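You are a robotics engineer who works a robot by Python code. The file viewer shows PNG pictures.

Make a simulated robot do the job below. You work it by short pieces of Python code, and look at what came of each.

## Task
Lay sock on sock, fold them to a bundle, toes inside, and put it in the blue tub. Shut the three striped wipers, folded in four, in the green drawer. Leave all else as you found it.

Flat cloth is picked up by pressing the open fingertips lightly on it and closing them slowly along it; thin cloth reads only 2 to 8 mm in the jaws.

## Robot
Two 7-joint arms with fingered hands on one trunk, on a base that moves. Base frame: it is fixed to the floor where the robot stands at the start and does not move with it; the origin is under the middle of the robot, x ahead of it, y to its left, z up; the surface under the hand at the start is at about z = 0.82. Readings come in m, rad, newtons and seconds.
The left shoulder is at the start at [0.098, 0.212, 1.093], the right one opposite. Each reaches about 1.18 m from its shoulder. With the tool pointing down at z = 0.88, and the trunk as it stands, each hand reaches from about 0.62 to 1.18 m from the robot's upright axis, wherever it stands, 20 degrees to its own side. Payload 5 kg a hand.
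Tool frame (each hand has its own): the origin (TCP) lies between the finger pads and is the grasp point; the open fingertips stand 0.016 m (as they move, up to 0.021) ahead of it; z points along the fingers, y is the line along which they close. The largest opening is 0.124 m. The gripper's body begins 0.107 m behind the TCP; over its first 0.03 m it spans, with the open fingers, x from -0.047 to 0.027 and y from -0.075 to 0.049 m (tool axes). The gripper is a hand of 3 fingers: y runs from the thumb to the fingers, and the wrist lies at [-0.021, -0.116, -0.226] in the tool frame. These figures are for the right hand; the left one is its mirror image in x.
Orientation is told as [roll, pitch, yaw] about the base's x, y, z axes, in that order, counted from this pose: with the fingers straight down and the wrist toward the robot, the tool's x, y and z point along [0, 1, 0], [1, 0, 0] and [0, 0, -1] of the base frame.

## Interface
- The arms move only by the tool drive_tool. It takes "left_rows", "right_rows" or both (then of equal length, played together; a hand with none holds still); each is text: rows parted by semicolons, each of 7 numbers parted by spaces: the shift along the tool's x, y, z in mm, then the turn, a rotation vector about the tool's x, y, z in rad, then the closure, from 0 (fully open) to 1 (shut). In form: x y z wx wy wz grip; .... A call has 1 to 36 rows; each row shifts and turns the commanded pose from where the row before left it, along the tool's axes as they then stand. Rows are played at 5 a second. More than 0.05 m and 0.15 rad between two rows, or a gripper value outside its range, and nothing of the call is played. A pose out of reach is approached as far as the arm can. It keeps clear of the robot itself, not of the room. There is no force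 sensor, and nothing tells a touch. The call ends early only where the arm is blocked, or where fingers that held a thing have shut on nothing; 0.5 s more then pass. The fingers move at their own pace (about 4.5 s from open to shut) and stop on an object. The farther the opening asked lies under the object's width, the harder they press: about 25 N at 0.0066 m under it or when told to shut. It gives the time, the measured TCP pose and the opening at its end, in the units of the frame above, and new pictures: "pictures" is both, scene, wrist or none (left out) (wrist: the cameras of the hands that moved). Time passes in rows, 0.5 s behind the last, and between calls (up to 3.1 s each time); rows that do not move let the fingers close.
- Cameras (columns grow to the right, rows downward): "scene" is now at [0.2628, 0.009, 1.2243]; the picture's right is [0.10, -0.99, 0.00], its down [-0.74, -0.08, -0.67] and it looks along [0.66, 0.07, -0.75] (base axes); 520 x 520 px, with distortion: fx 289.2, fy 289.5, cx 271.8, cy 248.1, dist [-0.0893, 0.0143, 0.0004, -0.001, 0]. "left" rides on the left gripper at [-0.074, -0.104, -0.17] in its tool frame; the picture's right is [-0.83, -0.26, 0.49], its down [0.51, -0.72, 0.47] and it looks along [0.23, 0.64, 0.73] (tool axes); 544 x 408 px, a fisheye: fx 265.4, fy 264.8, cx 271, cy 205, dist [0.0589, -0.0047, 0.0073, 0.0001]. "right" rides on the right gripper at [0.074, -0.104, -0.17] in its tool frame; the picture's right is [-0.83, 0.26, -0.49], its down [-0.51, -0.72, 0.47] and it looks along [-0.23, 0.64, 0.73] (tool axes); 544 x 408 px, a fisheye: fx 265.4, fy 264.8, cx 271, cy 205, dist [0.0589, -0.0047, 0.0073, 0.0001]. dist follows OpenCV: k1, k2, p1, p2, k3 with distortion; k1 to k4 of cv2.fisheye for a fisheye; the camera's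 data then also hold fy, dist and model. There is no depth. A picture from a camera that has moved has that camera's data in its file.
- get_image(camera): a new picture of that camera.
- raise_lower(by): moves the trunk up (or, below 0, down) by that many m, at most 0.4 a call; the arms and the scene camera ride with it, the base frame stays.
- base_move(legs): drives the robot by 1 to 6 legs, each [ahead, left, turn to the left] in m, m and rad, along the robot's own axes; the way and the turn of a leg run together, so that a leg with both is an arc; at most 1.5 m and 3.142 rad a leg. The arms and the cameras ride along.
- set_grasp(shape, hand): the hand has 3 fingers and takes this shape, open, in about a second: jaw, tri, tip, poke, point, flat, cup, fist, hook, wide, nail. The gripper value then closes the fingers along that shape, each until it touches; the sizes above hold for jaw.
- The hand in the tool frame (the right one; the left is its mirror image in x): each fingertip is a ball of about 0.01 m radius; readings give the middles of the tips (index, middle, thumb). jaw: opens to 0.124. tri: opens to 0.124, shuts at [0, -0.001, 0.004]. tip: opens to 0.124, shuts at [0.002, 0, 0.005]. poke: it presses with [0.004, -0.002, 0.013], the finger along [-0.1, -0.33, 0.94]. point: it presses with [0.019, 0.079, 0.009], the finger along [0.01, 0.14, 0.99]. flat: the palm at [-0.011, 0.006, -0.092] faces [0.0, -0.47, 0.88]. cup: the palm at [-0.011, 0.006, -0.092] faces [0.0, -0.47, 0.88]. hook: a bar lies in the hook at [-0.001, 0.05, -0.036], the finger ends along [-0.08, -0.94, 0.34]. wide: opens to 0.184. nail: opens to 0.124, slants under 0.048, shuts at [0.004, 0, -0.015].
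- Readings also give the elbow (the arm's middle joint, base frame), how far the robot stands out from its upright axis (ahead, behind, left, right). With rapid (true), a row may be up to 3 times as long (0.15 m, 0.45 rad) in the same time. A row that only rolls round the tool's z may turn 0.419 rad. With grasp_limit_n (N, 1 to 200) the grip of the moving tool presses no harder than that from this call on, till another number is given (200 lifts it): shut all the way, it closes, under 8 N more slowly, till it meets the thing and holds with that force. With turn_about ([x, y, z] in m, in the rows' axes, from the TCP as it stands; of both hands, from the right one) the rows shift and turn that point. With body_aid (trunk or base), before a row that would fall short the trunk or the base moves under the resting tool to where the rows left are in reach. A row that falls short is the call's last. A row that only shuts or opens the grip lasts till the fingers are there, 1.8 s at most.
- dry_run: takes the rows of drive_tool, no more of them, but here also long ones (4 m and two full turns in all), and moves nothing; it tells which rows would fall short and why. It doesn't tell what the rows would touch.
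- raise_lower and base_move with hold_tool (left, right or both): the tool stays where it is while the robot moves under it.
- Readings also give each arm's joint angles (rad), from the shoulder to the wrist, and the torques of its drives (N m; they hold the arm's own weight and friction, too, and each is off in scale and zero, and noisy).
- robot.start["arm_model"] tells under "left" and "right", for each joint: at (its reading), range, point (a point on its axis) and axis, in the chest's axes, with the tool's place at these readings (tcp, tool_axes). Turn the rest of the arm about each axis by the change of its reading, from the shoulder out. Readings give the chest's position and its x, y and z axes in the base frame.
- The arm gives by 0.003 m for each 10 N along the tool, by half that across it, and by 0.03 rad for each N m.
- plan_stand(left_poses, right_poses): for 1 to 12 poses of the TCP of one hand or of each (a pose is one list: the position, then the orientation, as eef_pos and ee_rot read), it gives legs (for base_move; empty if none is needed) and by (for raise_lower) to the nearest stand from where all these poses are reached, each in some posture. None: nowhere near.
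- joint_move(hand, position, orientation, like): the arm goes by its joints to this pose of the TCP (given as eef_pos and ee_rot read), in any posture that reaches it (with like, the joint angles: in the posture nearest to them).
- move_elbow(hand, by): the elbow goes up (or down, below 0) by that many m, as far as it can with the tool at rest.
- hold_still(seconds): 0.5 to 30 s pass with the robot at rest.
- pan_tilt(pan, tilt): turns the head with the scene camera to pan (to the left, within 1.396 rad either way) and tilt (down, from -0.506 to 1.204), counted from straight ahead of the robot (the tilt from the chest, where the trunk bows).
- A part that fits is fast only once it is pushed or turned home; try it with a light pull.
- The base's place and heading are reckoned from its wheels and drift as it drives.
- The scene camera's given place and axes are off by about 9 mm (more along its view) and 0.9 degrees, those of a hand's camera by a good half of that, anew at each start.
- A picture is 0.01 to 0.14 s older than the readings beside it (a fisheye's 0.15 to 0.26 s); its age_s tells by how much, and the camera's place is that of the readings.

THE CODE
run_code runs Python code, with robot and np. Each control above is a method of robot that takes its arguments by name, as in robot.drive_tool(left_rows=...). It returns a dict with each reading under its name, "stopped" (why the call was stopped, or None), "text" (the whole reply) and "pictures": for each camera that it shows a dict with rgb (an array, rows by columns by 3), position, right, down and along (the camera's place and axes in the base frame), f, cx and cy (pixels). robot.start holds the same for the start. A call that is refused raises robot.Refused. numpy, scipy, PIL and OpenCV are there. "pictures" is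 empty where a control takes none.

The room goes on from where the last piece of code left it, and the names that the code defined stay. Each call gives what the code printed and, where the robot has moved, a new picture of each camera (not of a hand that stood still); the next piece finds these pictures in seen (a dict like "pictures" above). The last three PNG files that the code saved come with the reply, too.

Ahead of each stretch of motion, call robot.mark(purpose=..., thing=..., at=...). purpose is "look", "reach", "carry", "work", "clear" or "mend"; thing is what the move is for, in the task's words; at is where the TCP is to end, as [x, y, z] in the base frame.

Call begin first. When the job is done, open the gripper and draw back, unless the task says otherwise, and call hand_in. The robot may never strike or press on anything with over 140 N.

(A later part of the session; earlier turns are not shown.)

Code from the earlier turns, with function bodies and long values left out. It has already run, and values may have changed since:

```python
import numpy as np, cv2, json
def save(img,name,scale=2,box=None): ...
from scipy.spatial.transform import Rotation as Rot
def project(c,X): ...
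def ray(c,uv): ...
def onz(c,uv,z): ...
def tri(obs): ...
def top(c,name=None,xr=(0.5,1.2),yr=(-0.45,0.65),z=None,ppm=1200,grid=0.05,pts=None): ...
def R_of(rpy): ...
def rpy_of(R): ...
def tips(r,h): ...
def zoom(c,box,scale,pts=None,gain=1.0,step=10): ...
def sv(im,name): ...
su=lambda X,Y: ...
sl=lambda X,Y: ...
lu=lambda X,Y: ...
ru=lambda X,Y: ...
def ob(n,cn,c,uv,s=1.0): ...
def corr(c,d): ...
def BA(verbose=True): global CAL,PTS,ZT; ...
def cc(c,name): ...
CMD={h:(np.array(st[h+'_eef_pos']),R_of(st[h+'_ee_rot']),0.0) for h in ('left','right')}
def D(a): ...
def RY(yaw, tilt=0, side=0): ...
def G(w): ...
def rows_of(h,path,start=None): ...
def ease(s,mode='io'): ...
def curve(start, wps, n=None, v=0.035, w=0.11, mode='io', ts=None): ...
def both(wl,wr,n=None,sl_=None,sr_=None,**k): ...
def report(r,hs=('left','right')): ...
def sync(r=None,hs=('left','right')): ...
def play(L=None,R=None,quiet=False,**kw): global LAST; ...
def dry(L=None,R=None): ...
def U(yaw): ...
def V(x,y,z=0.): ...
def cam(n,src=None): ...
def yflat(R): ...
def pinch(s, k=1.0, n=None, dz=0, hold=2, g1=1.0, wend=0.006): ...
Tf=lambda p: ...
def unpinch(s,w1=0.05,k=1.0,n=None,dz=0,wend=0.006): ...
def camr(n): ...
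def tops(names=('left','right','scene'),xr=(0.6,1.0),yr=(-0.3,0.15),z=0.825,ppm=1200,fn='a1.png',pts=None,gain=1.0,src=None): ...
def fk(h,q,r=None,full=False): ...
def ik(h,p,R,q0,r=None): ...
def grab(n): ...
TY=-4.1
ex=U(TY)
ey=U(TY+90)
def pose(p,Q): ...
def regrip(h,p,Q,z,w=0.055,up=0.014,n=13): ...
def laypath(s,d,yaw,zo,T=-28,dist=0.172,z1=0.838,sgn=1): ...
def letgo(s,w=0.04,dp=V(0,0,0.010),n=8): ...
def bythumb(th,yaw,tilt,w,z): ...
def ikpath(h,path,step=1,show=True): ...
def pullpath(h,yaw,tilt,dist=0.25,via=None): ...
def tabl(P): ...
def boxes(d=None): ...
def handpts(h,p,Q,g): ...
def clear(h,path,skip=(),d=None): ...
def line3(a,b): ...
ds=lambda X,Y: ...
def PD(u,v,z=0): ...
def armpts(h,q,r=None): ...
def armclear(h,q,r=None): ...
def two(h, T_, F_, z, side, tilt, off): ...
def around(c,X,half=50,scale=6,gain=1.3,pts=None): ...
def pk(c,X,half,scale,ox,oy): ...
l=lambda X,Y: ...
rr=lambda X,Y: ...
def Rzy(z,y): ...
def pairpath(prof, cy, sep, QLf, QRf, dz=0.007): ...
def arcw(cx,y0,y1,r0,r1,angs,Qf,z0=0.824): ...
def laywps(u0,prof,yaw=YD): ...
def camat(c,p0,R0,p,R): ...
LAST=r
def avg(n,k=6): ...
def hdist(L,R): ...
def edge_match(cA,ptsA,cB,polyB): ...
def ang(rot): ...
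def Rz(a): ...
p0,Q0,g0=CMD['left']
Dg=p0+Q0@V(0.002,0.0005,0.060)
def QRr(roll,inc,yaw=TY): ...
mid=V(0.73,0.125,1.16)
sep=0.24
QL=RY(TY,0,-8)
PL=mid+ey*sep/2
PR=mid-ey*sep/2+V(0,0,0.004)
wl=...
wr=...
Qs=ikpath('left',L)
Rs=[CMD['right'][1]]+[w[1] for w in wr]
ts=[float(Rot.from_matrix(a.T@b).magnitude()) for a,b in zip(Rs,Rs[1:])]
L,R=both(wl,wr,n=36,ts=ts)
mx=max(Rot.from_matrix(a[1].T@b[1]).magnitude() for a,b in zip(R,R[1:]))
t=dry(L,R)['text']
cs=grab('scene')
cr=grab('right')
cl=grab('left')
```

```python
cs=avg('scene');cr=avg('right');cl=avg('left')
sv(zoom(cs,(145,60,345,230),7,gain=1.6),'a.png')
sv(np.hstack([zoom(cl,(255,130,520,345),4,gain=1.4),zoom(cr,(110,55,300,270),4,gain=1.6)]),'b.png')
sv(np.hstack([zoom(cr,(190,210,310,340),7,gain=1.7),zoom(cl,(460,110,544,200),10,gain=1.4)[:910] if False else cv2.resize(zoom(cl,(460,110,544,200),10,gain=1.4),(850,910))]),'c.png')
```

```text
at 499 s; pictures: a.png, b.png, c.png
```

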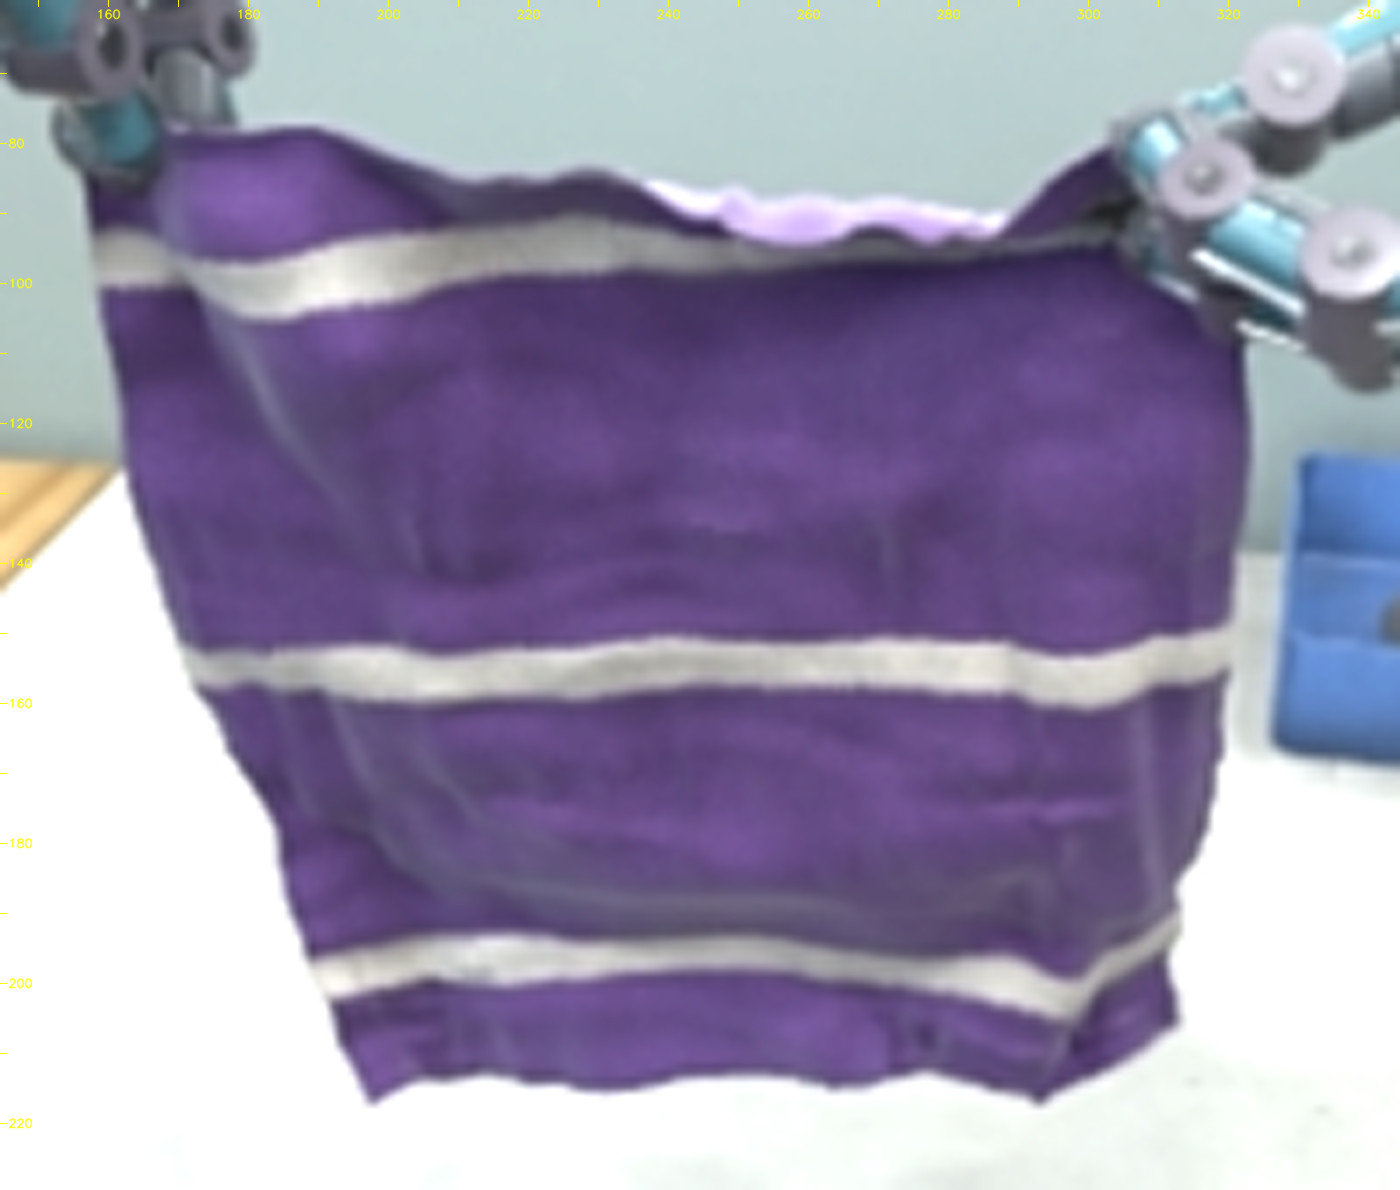

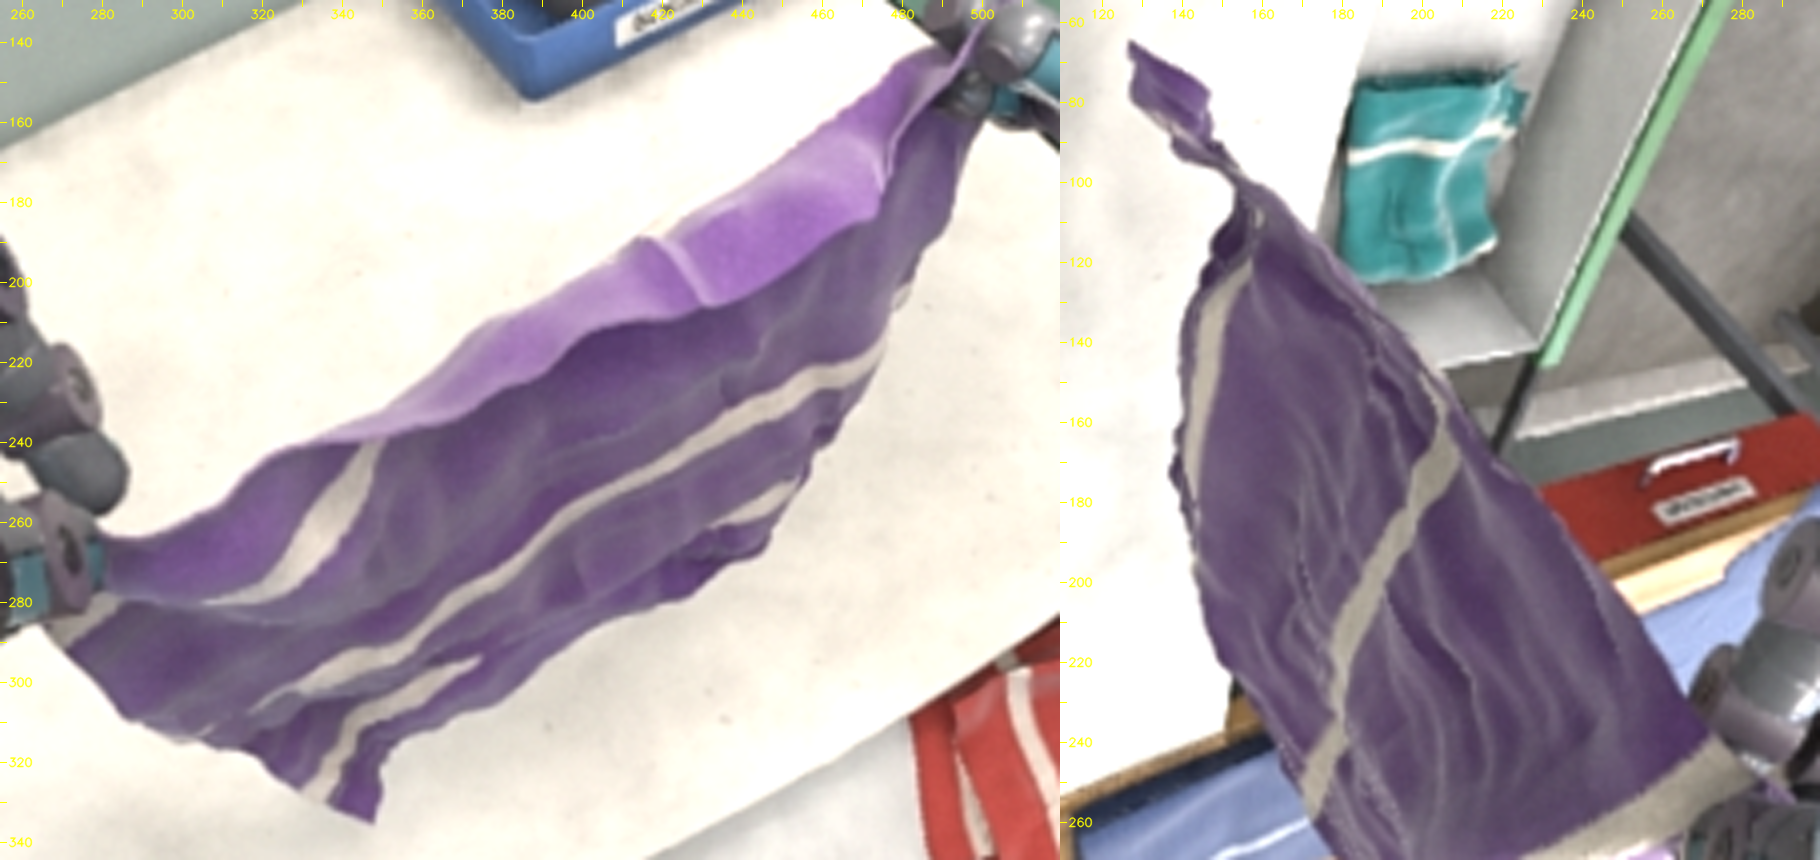

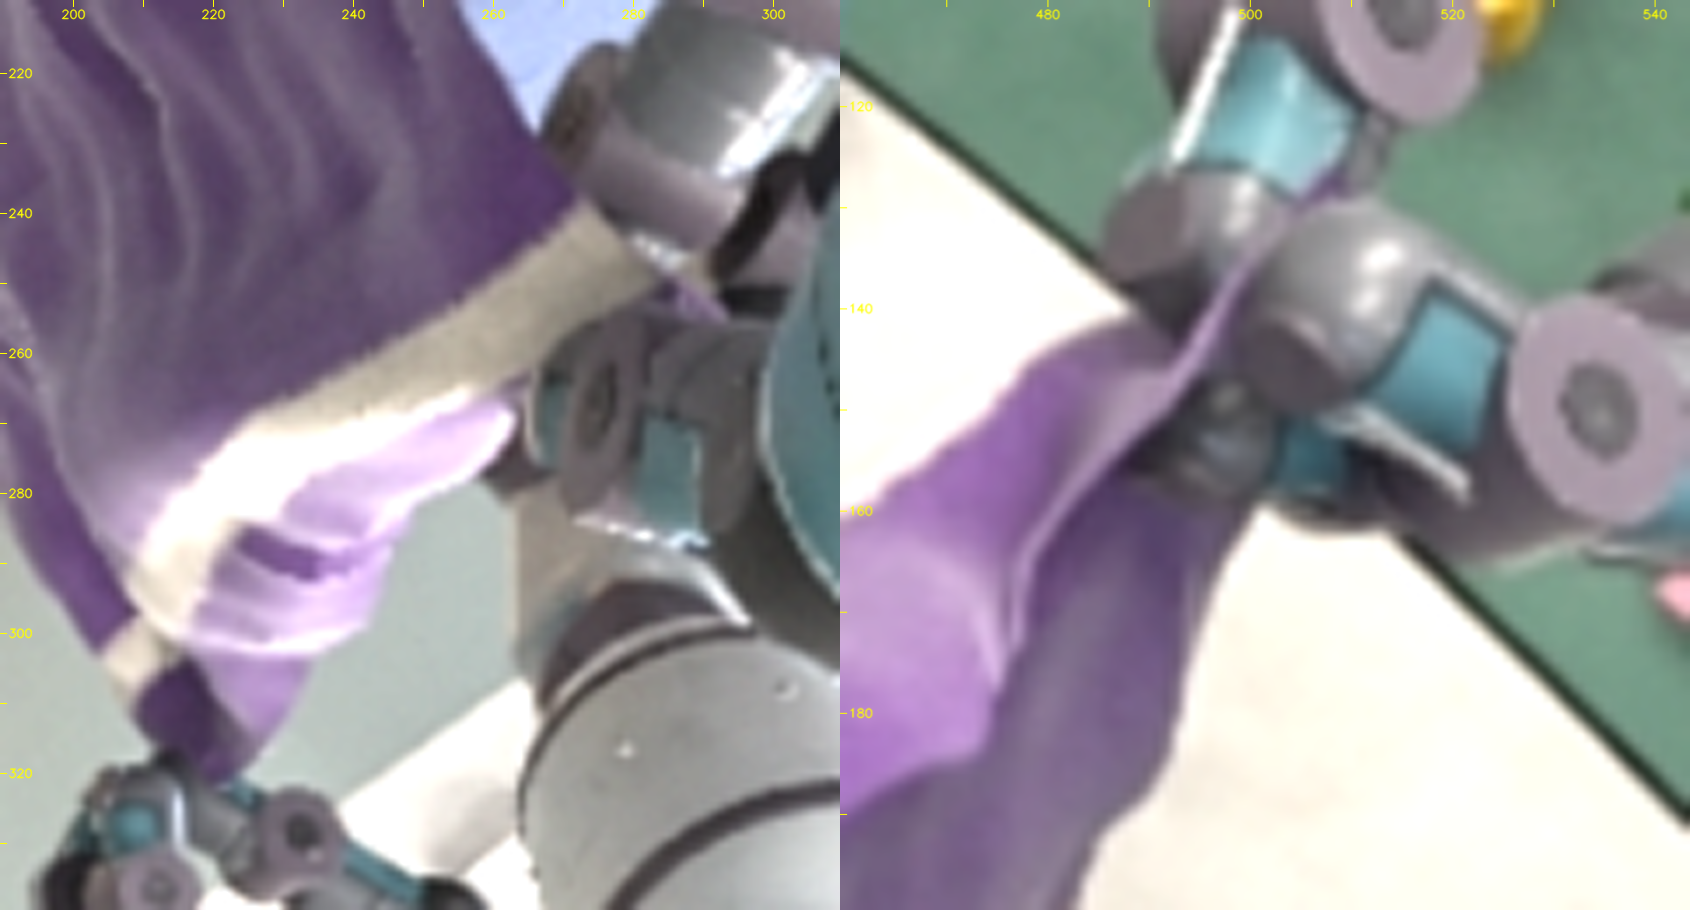

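```python
BL,e=tri([(cs,(197.5,217.5)),(cl,(348,335.5))]);print('BL',BL,e)
BR,e=tri([(cs,(313,206)),(cr,(126.5,64.5))]);print('BR',BR,e,project(cl,BR))
BRk,e=tri([(cs,(293.5,217.3)),(cl,(446,267))]);print('BR kink',BRk,e)
ML,e=tri([(cs,(171.5,155)),(cr,(172,257))]);print('ML',ML,e,project(cl,ML))
MR,e=tri([(cs,(320.5,152)),(cr,(203,150)),(cl,(481,202))]);print('MR',MR,e)
TL,e=tri([(cs,(158,96.5)),(cr,(206.5,306))]);print('stripe TL',TL,e)
SL,e=tri([(cs,(190,199.5)),(cl,(333,329))]);print('stripe BL',SL,e)
print(LAST['left_eef_pos'],LAST['right_eef_pos'],tips(LAST,'left').round(4),tips(LAST,'right').round(4))
for X in (BL,BR,BRk,ML,MR,TL,SL,np.array(LAST['left_eef_pos']),np.array(LAST['right_eef_pos'])): print(np.round([(X-mid)@ex,(X-mid)@ey,X[2]],4))
```

```text
BL [0.7006 0.2254 0.8893] [0.0005, 0.0005]
BR [ 0.7502 -0.0211  0.9035] [0.0023, 0.0023] [[456.2707 234.4889]]
BR kink [0.7181 0.0216 0.8901] [0.0044, 0.0044]
ML [0.7249 0.2601 1.0293] [0.0036, 0.0036] [[299.3743 316.6602]]
MR [ 0.7268 -0.0137  1.046 ] [0.0076, 0.0036, 0.0066]
stripe TL [0.7213 0.2544 1.136 ] [0.0005, 0.0005]
stripe BL [0.7142 0.239  0.927 ] [0.0001, 0.0001]
[0.7378, 0.2448, 1.1595] [0.7219, 0.0042, 1.1661] [[0.7454 0.232  1.1559]
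 [0.7447 0.2603 1.1545]
 [0.7317 0.2448 1.1584]] [[0.721  0.0069 1.1527]
 [0.7092 0.0094 1.1749]
 [0.7253 0.0051 1.1691]]
[-0.0365  0.098   0.8893]
[ 0.0306 -0.1442  0.9035]
[-0.0044 -0.104   0.8901]
[-0.0148  0.1343  1.0293]
[ 0.0067 -0.1386  1.046 ]
[-0.018   0.1284  1.136 ]
[-0.0239  0.1126  0.927 ]
[-0.0008  0.1201  1.1595]
[ 0.0006 -0.1211  1.1661]
at 499 s; pictures: none, as the robot has not moved
```

```python
vc=(mid[:2]-np.array([0.634,0.030]))@ey[:2];print('vc',vc)
sep=0.250
prof=[(0.078,1.115),(0.088,1.075),(0.137,1.046),(0.197,1.006),(0.252,0.962),(0.289,0.930)]
tl=[0,0,0,-2,-4,-5];rr=[(-148,8),(-152,8),(-155,10),(-155,12),(-155,14),(-155,16)]
wl=[(PD(u,vc+sep/2,z),RY(TY,t,-6),1.0) for (u,z),t in zip(prof,tl)]
wr=[(PD(u,vc-sep/2,z-0.009),QRr(*q),1.0) for (u,z),q in zip(prof,rr)]
L,R=both(wl,wr,n=26,ts=[1.0,0.9,1.0,1.2,1.2,0.9])
print(clear('left',L)['table'],clear('right',R)['table'],hdist(L,R))
ikpath('left',L);Qs=ikpath('right',R);print(armclear('right',Qs[-1]));dry(L,R)
P_,r_=handpts('right',*R[-1]);print(np.c_[P_,r_].round(3))
print(np.round(armpts('right',Qs[-1]),3))
```

```text
vc 0.1016206290343775
(0.094, 25, 1) (0.079, 25, 0) (0.208, 0)
  min [ 1.7   0.65 -0.94  1.34  1.   -1.63  0.5 ] max [ 1.83  0.98 -0.76  2.    1.21 -1.31  0.79] err 0.0
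  min [ 1.97  0.08 -1.54  0.16 -0.64  1.36 -0.57] max [ 2.11  0.75 -1.38  1.58 -0.52  1.95 -0.12] err 0.004
{'front': (0.348, 10), 'handle': (0.453, 10), 'table': (0.231, 8), 'sideL': (0.582, 2), 'sideR': (0.327, 2)}
right hand would fall short: row 26 (row 26: the arm is stretched; short by 0.007 m and 0.0 rad; the last pose is in reach with the trunk moved by -0.05 m; with body_aid the robot looks for a place from which the rows are in reach)
left fingertips at the last pose, as now bent (base frame): [[0.946, 0.224, 0.926], [0.945, 0.251, 0.925], [0.932, 0.236, 0.93]]
right fingertips at the last pose, as now bent (base frame): [[0.916, -0.014, 0.909], [0.91, -0.008, 0.933], [0.924, -0.014, 0.924]]
[[ 0.915 -0.012  0.908  0.01 ]
 [ 0.905 -0.005  0.929  0.01 ]
 [ 0.93  -0.011  0.924  0.011]
 [ 0.892 -0.038  0.92   0.02 ]
 [ 0.874 -0.068  0.921  0.02 ]
 [ 0.88  -0.111  0.938  0.025]
 [ 0.944 -0.037  0.939  0.014]
 [ 0.958 -0.069  0.956  0.02 ]
 [ 0.935 -0.129  0.976  0.04 ]
 [ 0.966 -0.174  1.011  0.045]
 [ 1.002 -0.219  1.049  0.06 ]
 [ 1.034 -0.192  0.946  0.022]]
[[ 0.558 -0.215  1.114]
 [ 0.613 -0.216  1.106]
 [ 0.667 -0.216  1.098]
 [ 0.722 -0.217  1.09 ]
 [ 0.777 -0.217  1.082]
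 [ 0.832 -0.217  1.074]
 [ 0.887 -0.218  1.066]
 [ 0.941 -0.218  1.058]
 [ 0.996 -0.219  1.05 ]
 [ 0.32  -0.213  1.148]
 [ 0.439 -0.214  1.131]]
at 499 s; pictures: scene
```

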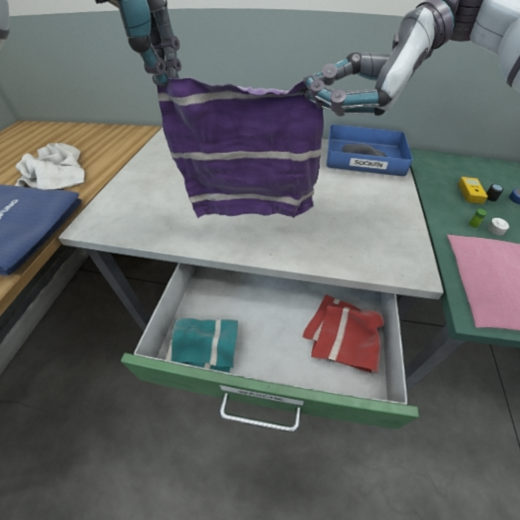

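```python
prof=[(0.060,1.115),(0.069,1.075),(0.118,1.046),(0.178,1.006),(0.233,0.962),(0.270,0.930)]
rr=[(-147,8,-5),(-148,8,-7),(-148,10,-10),(-146,12,-14),(-143,14,-18),(-140,16,-20)]
wl=[(PD(u,vc+sep/2,z),RY(TY,t,-6),1.0) for (u,z),t in zip(prof,tl)]
wr=[(PD(u,vc-sep/2,z-0.009),QRr(*q),1.0) for (u,z),q in zip(prof,rr)]
L,R=both(wl,wr,n=27,ts=[1.2,0.9,1.0,1.2,1.2,0.9])
print(clear('left',L)['table'],clear('right',R)['table'],hdist(L,R))
ikpath('left',L);Qs=ikpath('right',R);t=dry(L,R)['text'];assert 'short' not in t
robot.mark(purpose='work',thing='purple striped wiper',at=L[-1][0].round(3).tolist())
r=play(L,R)
cs=grab('scene');cr=grab('right');cl=grab('left')
top(cs,'a.png',xr=(0.62,1.0),yr=(-0.12,0.36),z=0.821,ppm=2200)
top(cl,'b.png',xr=(0.62,1.0),yr=(-0.12,0.36),z=0.821,ppm=2200)
top(cr,'c.png',xr=(0.62,1.0),yr=(-0.12,0.36),z=0.821,ppm=2200)
```

```text
(0.094, 26, 1) (0.072, 26, 4) (0.208, 0)
  min [ 1.69  0.68 -0.94  1.41  1.   -1.64  0.53] max [ 1.83  1.   -0.76  2.04  1.22 -1.33  0.82] err 0.0
  min [ 1.95  0.51 -1.52  1.06 -0.74  1.27 -0.32] max [ 2.11  0.79 -1.38  1.66 -0.53  1.39 -0.11] err 0.0
every row is in reach
left fingertips at the last pose, as now bent (base frame): [[0.927, 0.225, 0.926], [0.926, 0.252, 0.925], [0.913, 0.237, 0.93]]
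right fingertips at the last pose, as now bent (base frame): [[0.901, -0.013, 0.909], [0.891, -0.004, 0.93], [0.905, -0.013, 0.925]]
l t=505.3 [0.9191 0.2365 0.9298] err mm [-0.4 -0.2 -0.2] rot 0.005 w 0.0014 tipz [0.925  0.9248 0.9295] tq [47.53, 8.73, 16.02, 4.99]
r t=505.3 [ 0.9016 -0.0131  0.9221] err mm [-0.  -0.5  1.1] rot 0.004 w 0.0014 tipz [0.9084 0.9291 0.9252] tq [46.12, 1.43, 15.14, 5.49]
at 505 s; pictures: scene, right, left, a.png, b.png, c.png
```

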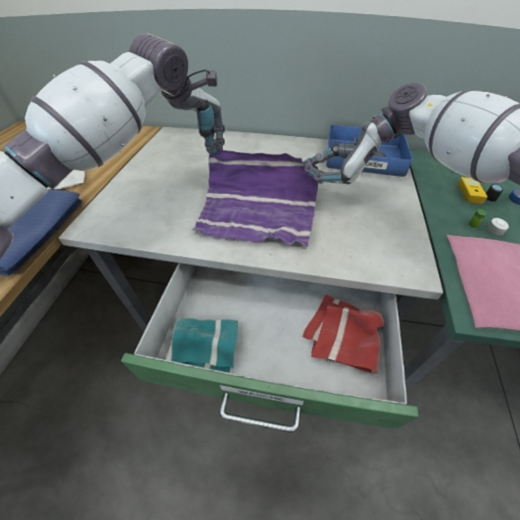

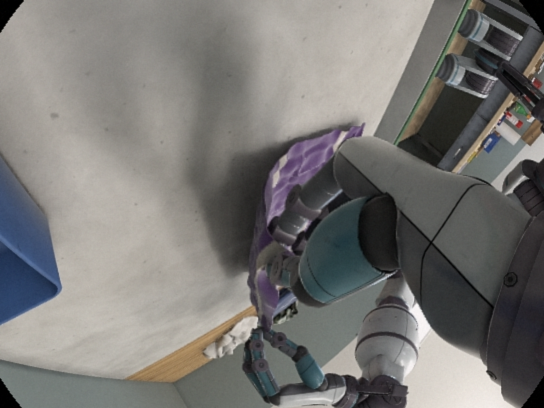

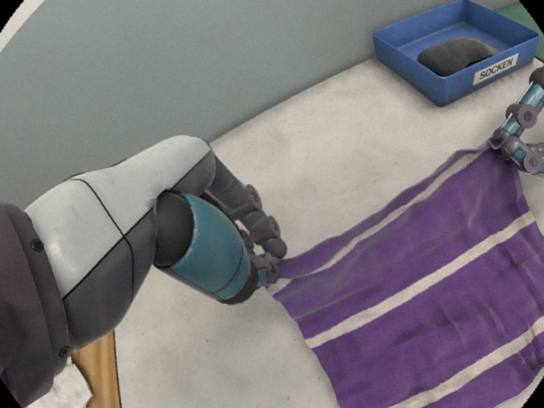

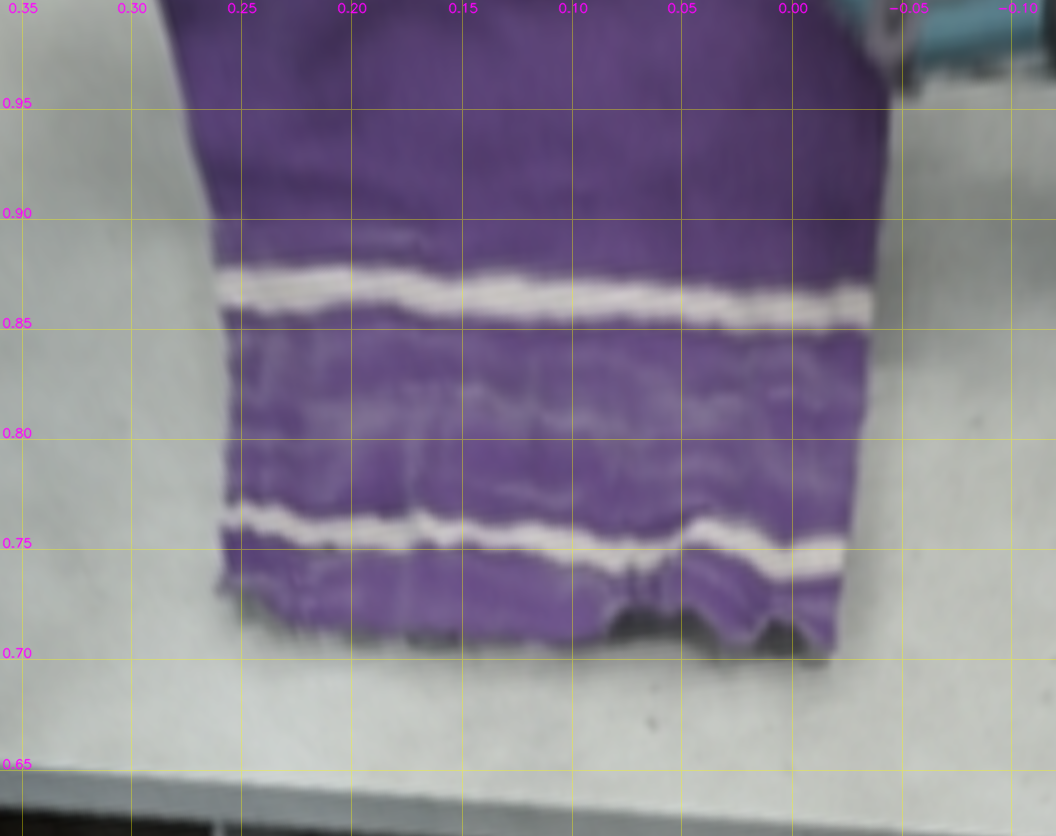

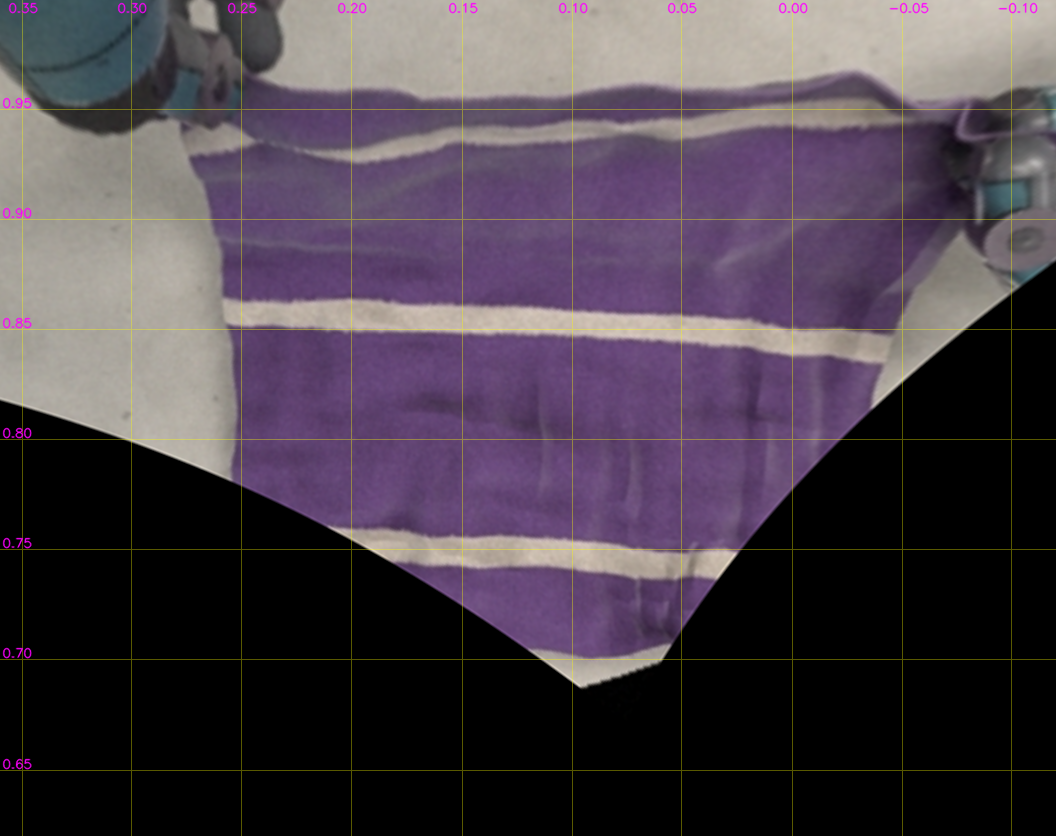

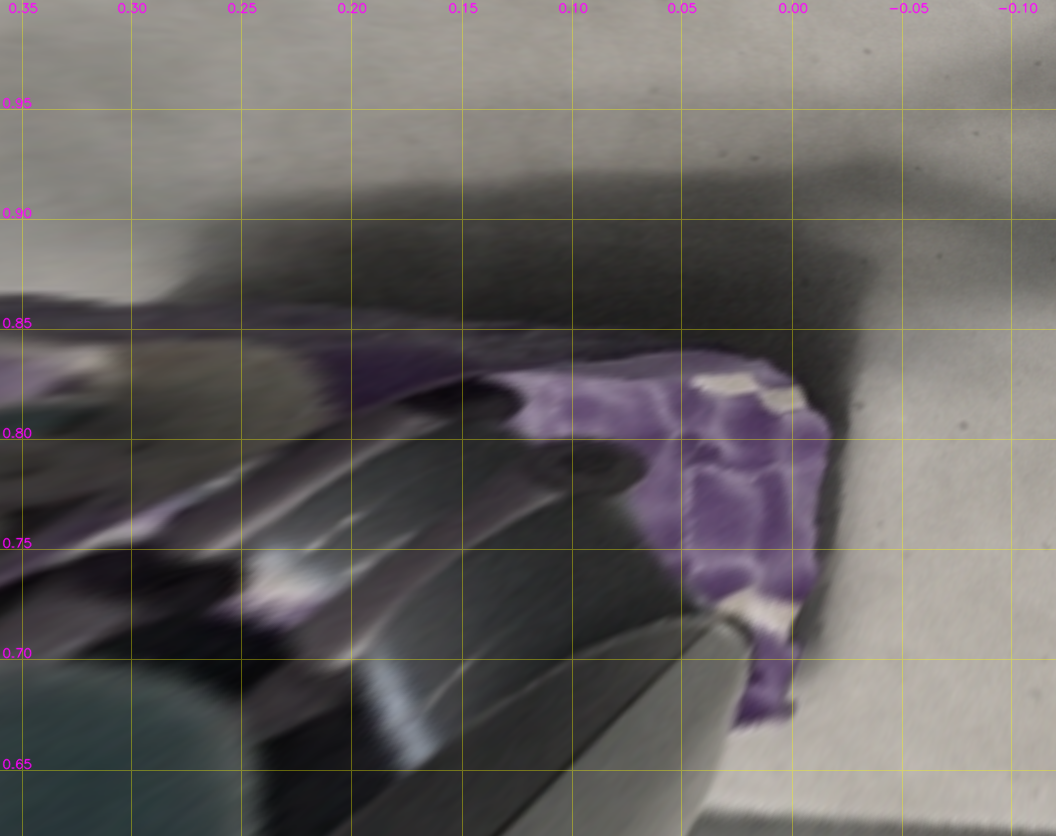

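```python
gl=[(0.868,0.945,4),(0.812,0.926,14),(0.772,0.886,24),(0.746,0.857,31),(0.731,0.842,35)]
yl=[0.238,0.240,0.241,0.242,0.242]
gr=[(0.853,0.938,(-133,20,-16)),(0.799,0.920,(-122,27,-11)),(0.761,0.884,(-112,35,-7)),(0.735,0.860,(-106,42,-5)),(0.721,0.850,(-103,47,-4))]
yr=[-0.011,-0.008,-0.005,-0.002,-0.001]
wl=[(V(x,y,z),RY(-3,t,-6),1.0) for (x,z,t),y in zip(gl,yl)]
wr=[(V(x,y,z),QRr(*q),1.0) for (x,z,q),y in zip(gr,yr)]
L,R=both(wl,wr,n=20,ts=[1.0,1.1,1.1,0.9,0.6])
print(clear('left',L),clear('right',R),hdist(L,R))
Ql=ikpath('left',L);Qs=ikpath('right',R);print(armclear('left',Ql[-1]),armclear('right',Qs[-1]));t=dry(L,R)['text']
P_,r_=handpts('right',*R[-1]);print(np.c_[P_,P_[:,2]-r_].round(3))
P_,r_=handpts('left',*L[-1]);print(np.c_[P_,P_[:,2]-r_].round(3))
```

```text
{'front': (0.131, 19, 10), 'handle': (0.241, 19, 11), 'table': (0.004, 19, 2), 'sideL': (0.072, 19, 6), 'sideR': (0.403, 19, 11)} {'front': (0.291, 19, 4), 'handle': (0.33, 19, 1), 'table': (0.009, 19, 0), 'sideL': (0.27, 19, 2), 'sideR': (0.164, 19, 4)} (0.204, 19)
  min [ 0.95  0.7  -0.94  1.45 -0.07 -1.32  0.56] max [ 1.69  1.07 -0.76  2.18  0.99 -0.8   1.3 ] err 0.0
  min [ 1.96  0.53 -1.83  1.09 -1.38  1.24 -0.32] max [ 2.16  0.63 -1.52  1.71 -0.76  1.28 -0.25] err 0.0
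{'front': (0.18, 7), 'handle': (0.316, 8), 'table': (0.192, 8), 'sideL': (0.183, 8), 'sideR': (0.529, 8)} {'front': (0.425, 4), 'handle': (0.503, 7), 'table': (0.276, 8), 'sideL': (0.47, 8), 'sideR': (0.352, 6)}
every row is in reach
left fingertips at the last pose, as now bent (base frame): [[0.74, 0.23, 0.844], [0.739, 0.257, 0.842], [0.727, 0.242, 0.839]]
right fingertips at the last pose, as now bent (base frame): [[0.728, -0.007, 0.842], [0.705, 0.001, 0.849], [0.722, 0.002, 0.854]]
[[ 0.727 -0.007  0.838  0.828]
 [ 0.703 -0.001  0.842  0.832]
 [ 0.724  0.008  0.854  0.843]
 [ 0.708 -0.037  0.85   0.83 ]
 [ 0.702 -0.069  0.861  0.841]
 [ 0.703 -0.092  0.9    0.875]
 [ 0.727  0.001  0.887  0.873]
 [ 0.73  -0.011  0.924  0.904]
 [ 0.714 -0.063  0.963  0.923]
 [ 0.717 -0.068  1.027  0.982]
 [ 0.722 -0.069  1.096  1.036]
 [ 0.812 -0.062  1.032  1.01 ]]
[[0.741 0.232 0.844 0.834]
 [0.744 0.257 0.842 0.832]
 [0.725 0.242 0.834 0.823]
 [0.74  0.248 0.878 0.858]
 [0.737 0.251 0.912 0.892]
 [0.704 0.258 0.943 0.918]
 [0.694 0.247 0.846 0.832]
 [0.66  0.252 0.865 0.845]
 [0.637 0.27  0.926 0.886]
 [0.577 0.283 0.943 0.898]
 [0.511 0.298 0.958 0.898]
 [0.542 0.196 0.927 0.905]]
at 505 s; pictures: scene
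```

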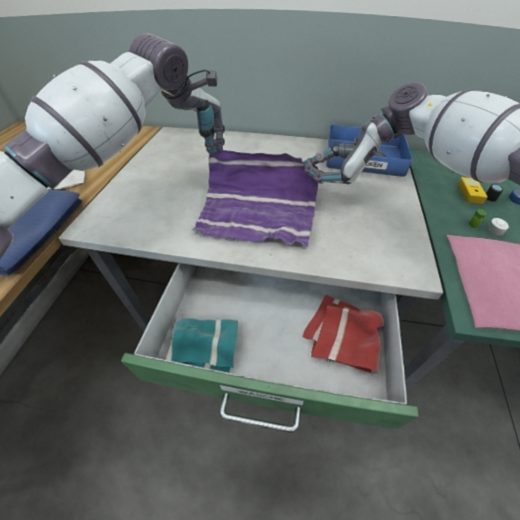

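```python
gl=[(0.868,0.945,4),(0.812,0.926,14),(0.772,0.887,24),(0.747,0.860,31),(0.733,0.846,35)]
gr=[(0.853,0.938,(-133,20,-16)),(0.799,0.921,(-122,27,-11)),(0.761,0.887,(-112,35,-7)),(0.737,0.865,(-106,42,-5)),(0.723,0.856,(-103,47,-4))]
wl=[(V(x,y,z),RY(-3,t,-6),1.0) for (x,z,t),y in zip(gl,yl)]
wr=[(V(x,y,z),QRr(*q),1.0) for (x,z,q),y in zip(gr,yr)]
L,R=both(wl,wr,n=20,ts=[1.0,1.1,1.1,0.9,0.6])
t=dry(L,R)['text'];assert 'short' not in t
robot.mark(purpose='work',thing='purple striped wiper',at=L[-1][0].round(3).tolist())
r=play(L,R)
cs=grab('scene');cr=grab('right');cl=grab('left')
sv(zoom(cs,(160,170,350,270),9,gain=1.4),'a.png')
top(cl,'b.png',xr=(0.64,0.92),yr=(-0.10,0.34),z=0.825,ppm=2400)
top(cr,'c.png',xr=(0.64,0.92),yr=(-0.10,0.34),z=0.825,ppm=2400)
```

```text
every row is in reach
left fingertips at the last pose, as now bent (base frame): [[0.741, 0.23, 0.848], [0.741, 0.257, 0.846], [0.729, 0.242, 0.843]]
right fingertips at the last pose, as now bent (base frame): [[0.73, -0.007, 0.848], [0.707, 0.001, 0.855], [0.724, 0.002, 0.86]]
l t=509.8 [0.7328 0.2422 0.846 ] err mm [-0.2  0.2  0. ] rot 0.004 w 0.0014 tipz [0.8475 0.8456 0.8422] tq [25.16, 29.57, 15.21, 7.32]
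r t=509.8 [ 0.723  -0.0018  0.8575] err mm [ 0.  -0.8  1.5] rot 0.007 w 0.0012 tipz [0.8488 0.8541 0.8603] tq [40.88, -1.23, 16.89, 2.95]
at 510 s; pictures: scene, right, left, a.png, b.png, c.png
```

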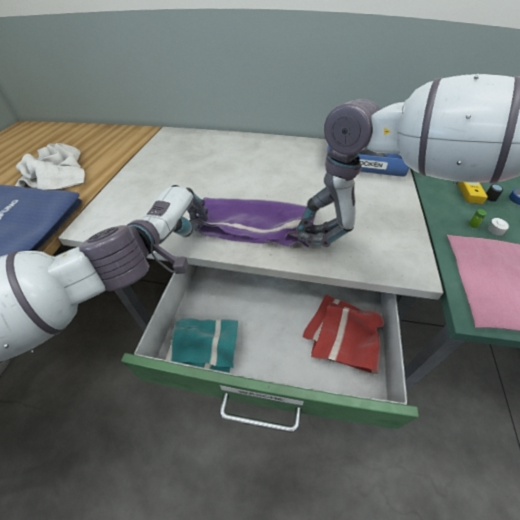

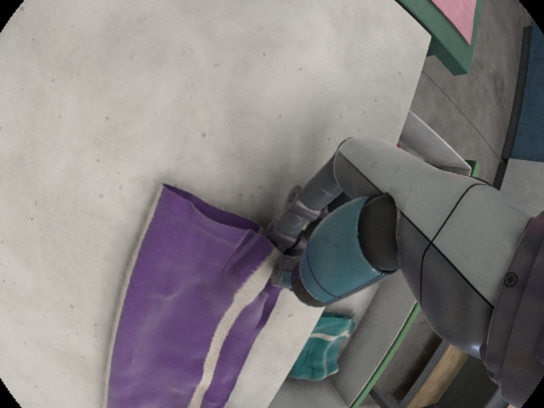

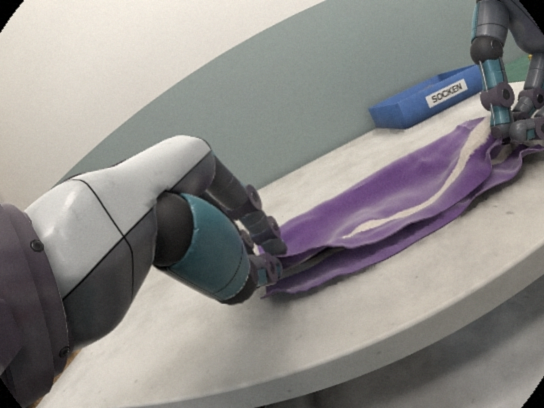

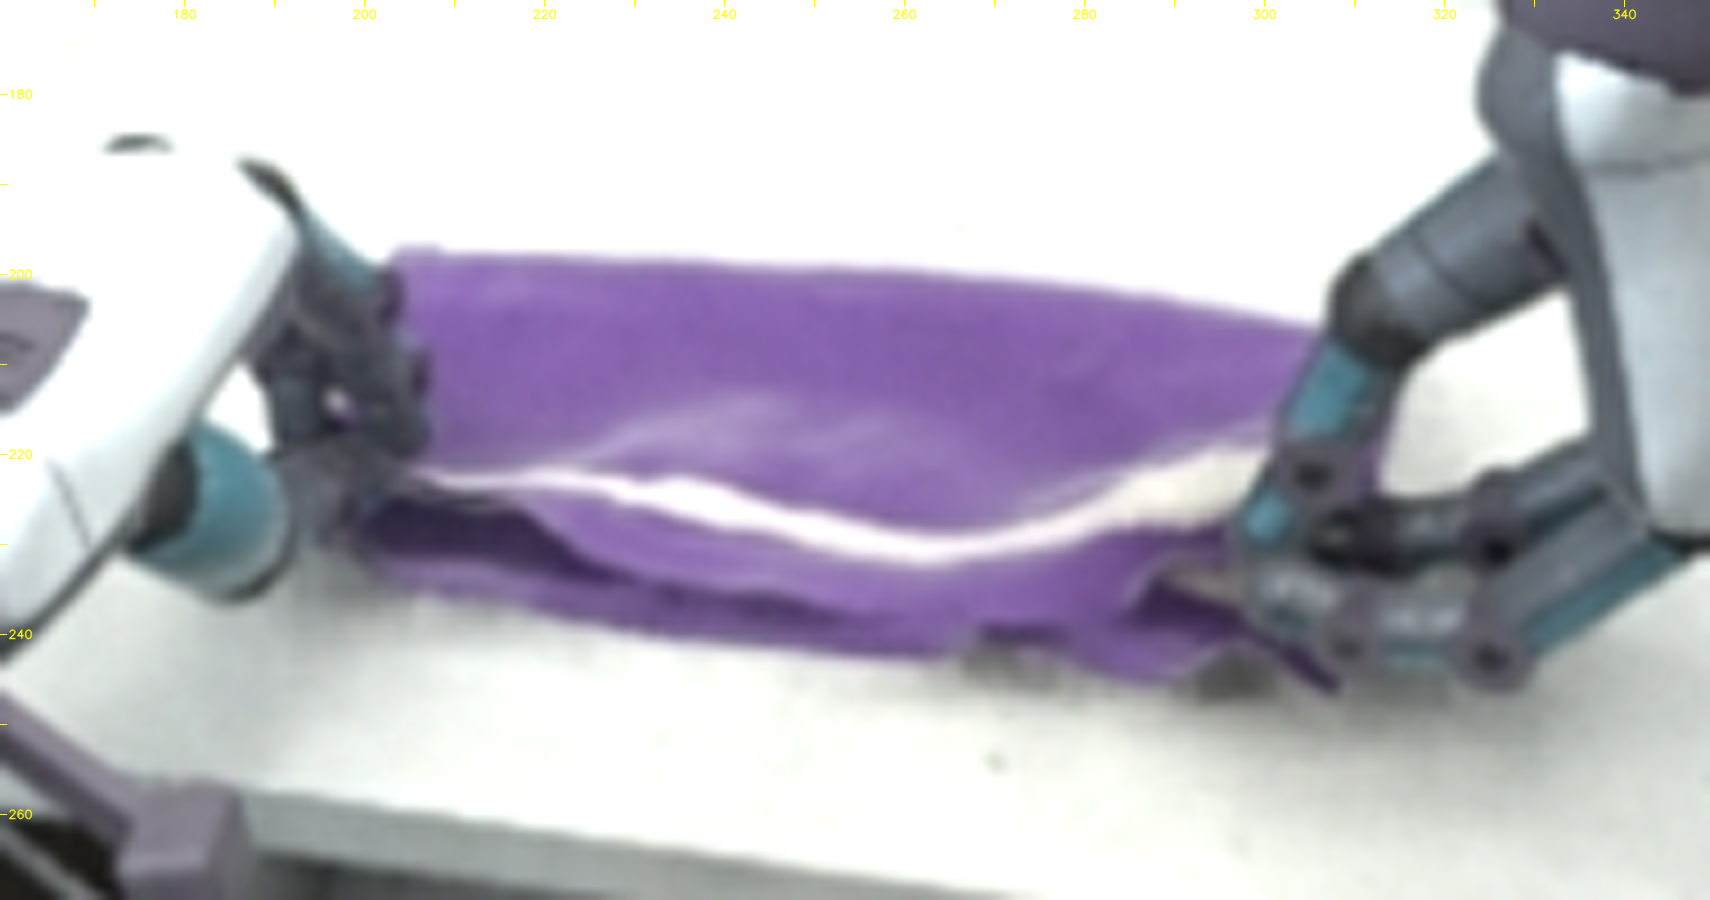

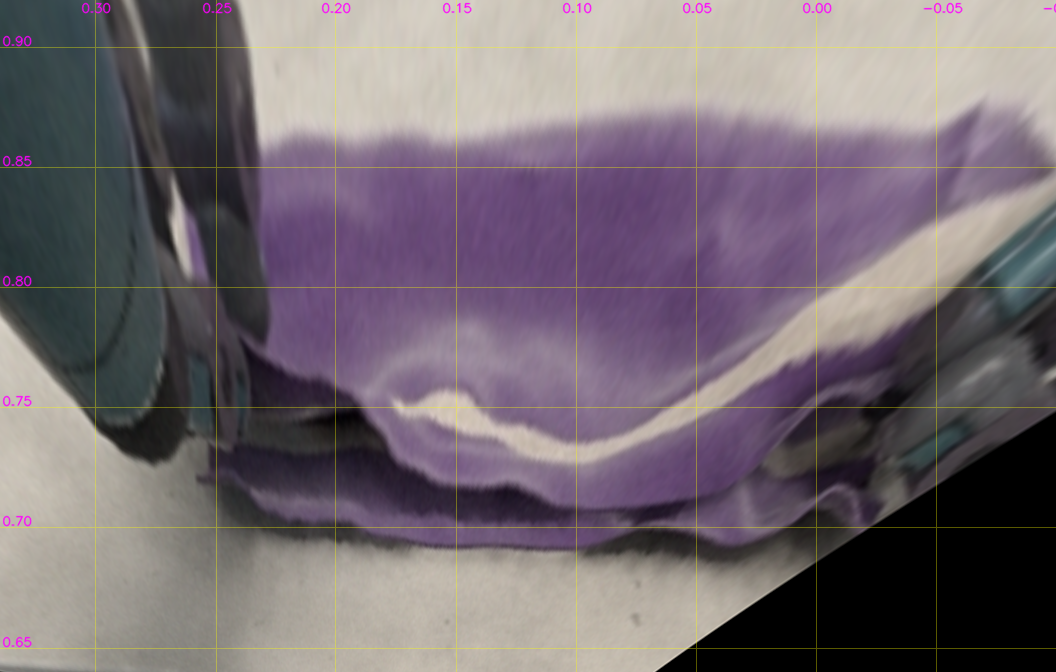

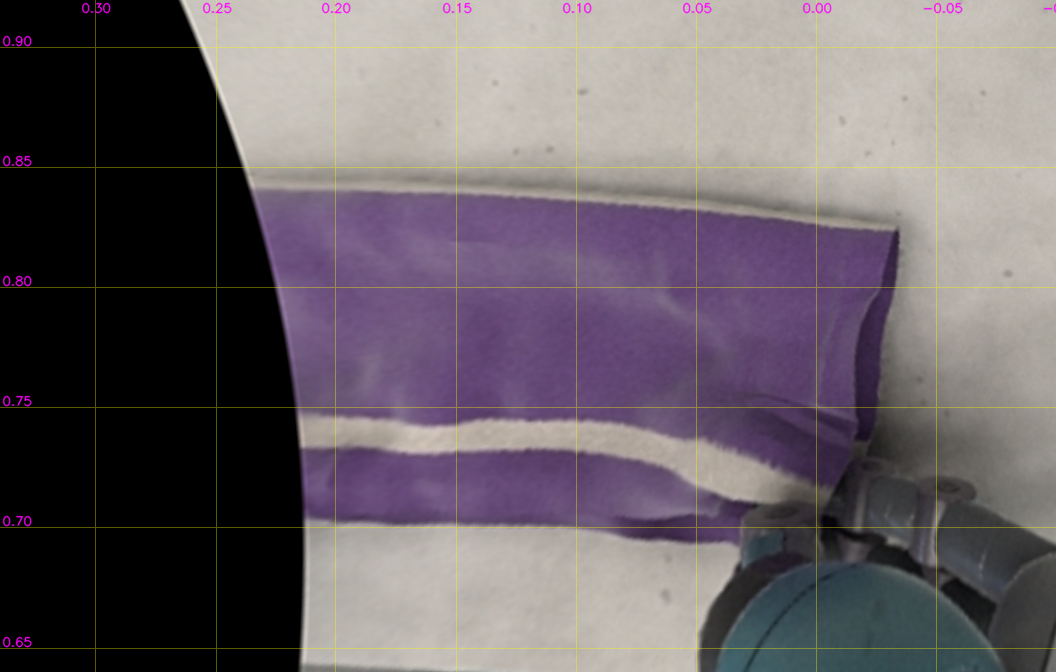

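```python
pL,QL_,_=CMD['left'];pR,QR_,_=CMD['right']
wl=[(pL+V(-0.001,0,0.004),QL_,G(0.012)),(pL+V(-0.012,0.002,0.010),QL_,G(0.028)),(pL+V(-0.034,0.004,0.022),RY(-3,30,-5),G(0.038)),(V(0.705,0.225,0.925),RY(-22,18,-2),G(0.04)),(V(0.74,0.16,0.945),RY(-50,8,0),G(0.04))]
wr=[(pR+V(0,-0.001,0.004),QR_,G(0.012)),(pR+V(-0.004,-0.012,0.010),QR_,G(0.028)),(pR+V(-0.008,-0.045,0.02),QR_,G(0.038)),(V(0.725,-0.11,0.93),QRr(-103,55,-4),G(0.04)),(V(0.74,-0.18,0.98),QRr(-103,62,-4),G(0.04))]
L,R=both(wl,wr,n=21,ts=[0.9,0.9,0.9,1.1,1.1])
print(clear('left',L)['table'],clear('right',R)['table'],hdist(L,R))
Ql=ikpath('left',L);ikpath('right',R);print(min(armclear('left',q)['front'][0] for q in Ql));t=dry(L,R)['text'];assert 'short' not in t
robot.mark(purpose='clear',thing='purple striped wiper',at=L[-1][0].round(3).tolist())
r=play(L,R)
cs=avg('scene');cr=avg('right');cl=avg('left')
top(cs,'a.png',xr=(0.64,0.92),yr=(-0.10,0.34),z=0.825,ppm=2400)
top(cl,'b.png',xr=(0.64,0.92),yr=(-0.10,0.34),z=0.825,ppm=2400)
top(cr,'c.png',xr=(0.64,0.92),yr=(-0.10,0.34),z=0.825,ppm=2400)
```

```text
(0.008, 2, 2) (0.015, 0, 0) (0.201, 4)
  min [ 0.96  0.95 -0.96  1.93 -0.07 -1.04 -0.02] max [ 1.58  1.19 -0.77  2.27  1.36 -0.81  1.32] err 0.0
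  min [ 2.18  0.57 -1.87  1.69 -1.37  1.28 -0.4 ] max [ 2.41  0.74 -1.83  1.76 -1.33  1.64 -0.25] err 0.0
0.185
every row is in reach
left fingertips at the last pose, as now bent (base frame): [[0.737, 0.146, 0.942], [0.756, 0.166, 0.943], [0.736, 0.164, 0.944]]
right fingertips at the last pose, as now bent (base frame): [[0.748, -0.187, 0.974], [0.724, -0.181, 0.978], [0.739, -0.176, 0.983]]
l t=518.8 [0.7401 0.16   0.945 ] err mm [0.1 0.  0. ] rot 0.004 w 0.0394 tipz [0.9437 0.9445 0.9369] tq [37.36, 13.57, 16.81, 3.53]
r t=518.8 [ 0.7395 -0.1817  0.981 ] err mm [-0.5 -1.7  1. ] rot 0.005 w 0.0389 tipz [0.9619 0.9646 0.9911] tq [37.49, -5.17, 16.05, 0.85]
at 519 s; pictures: scene, right, left, a.png, b.png, c.png
```

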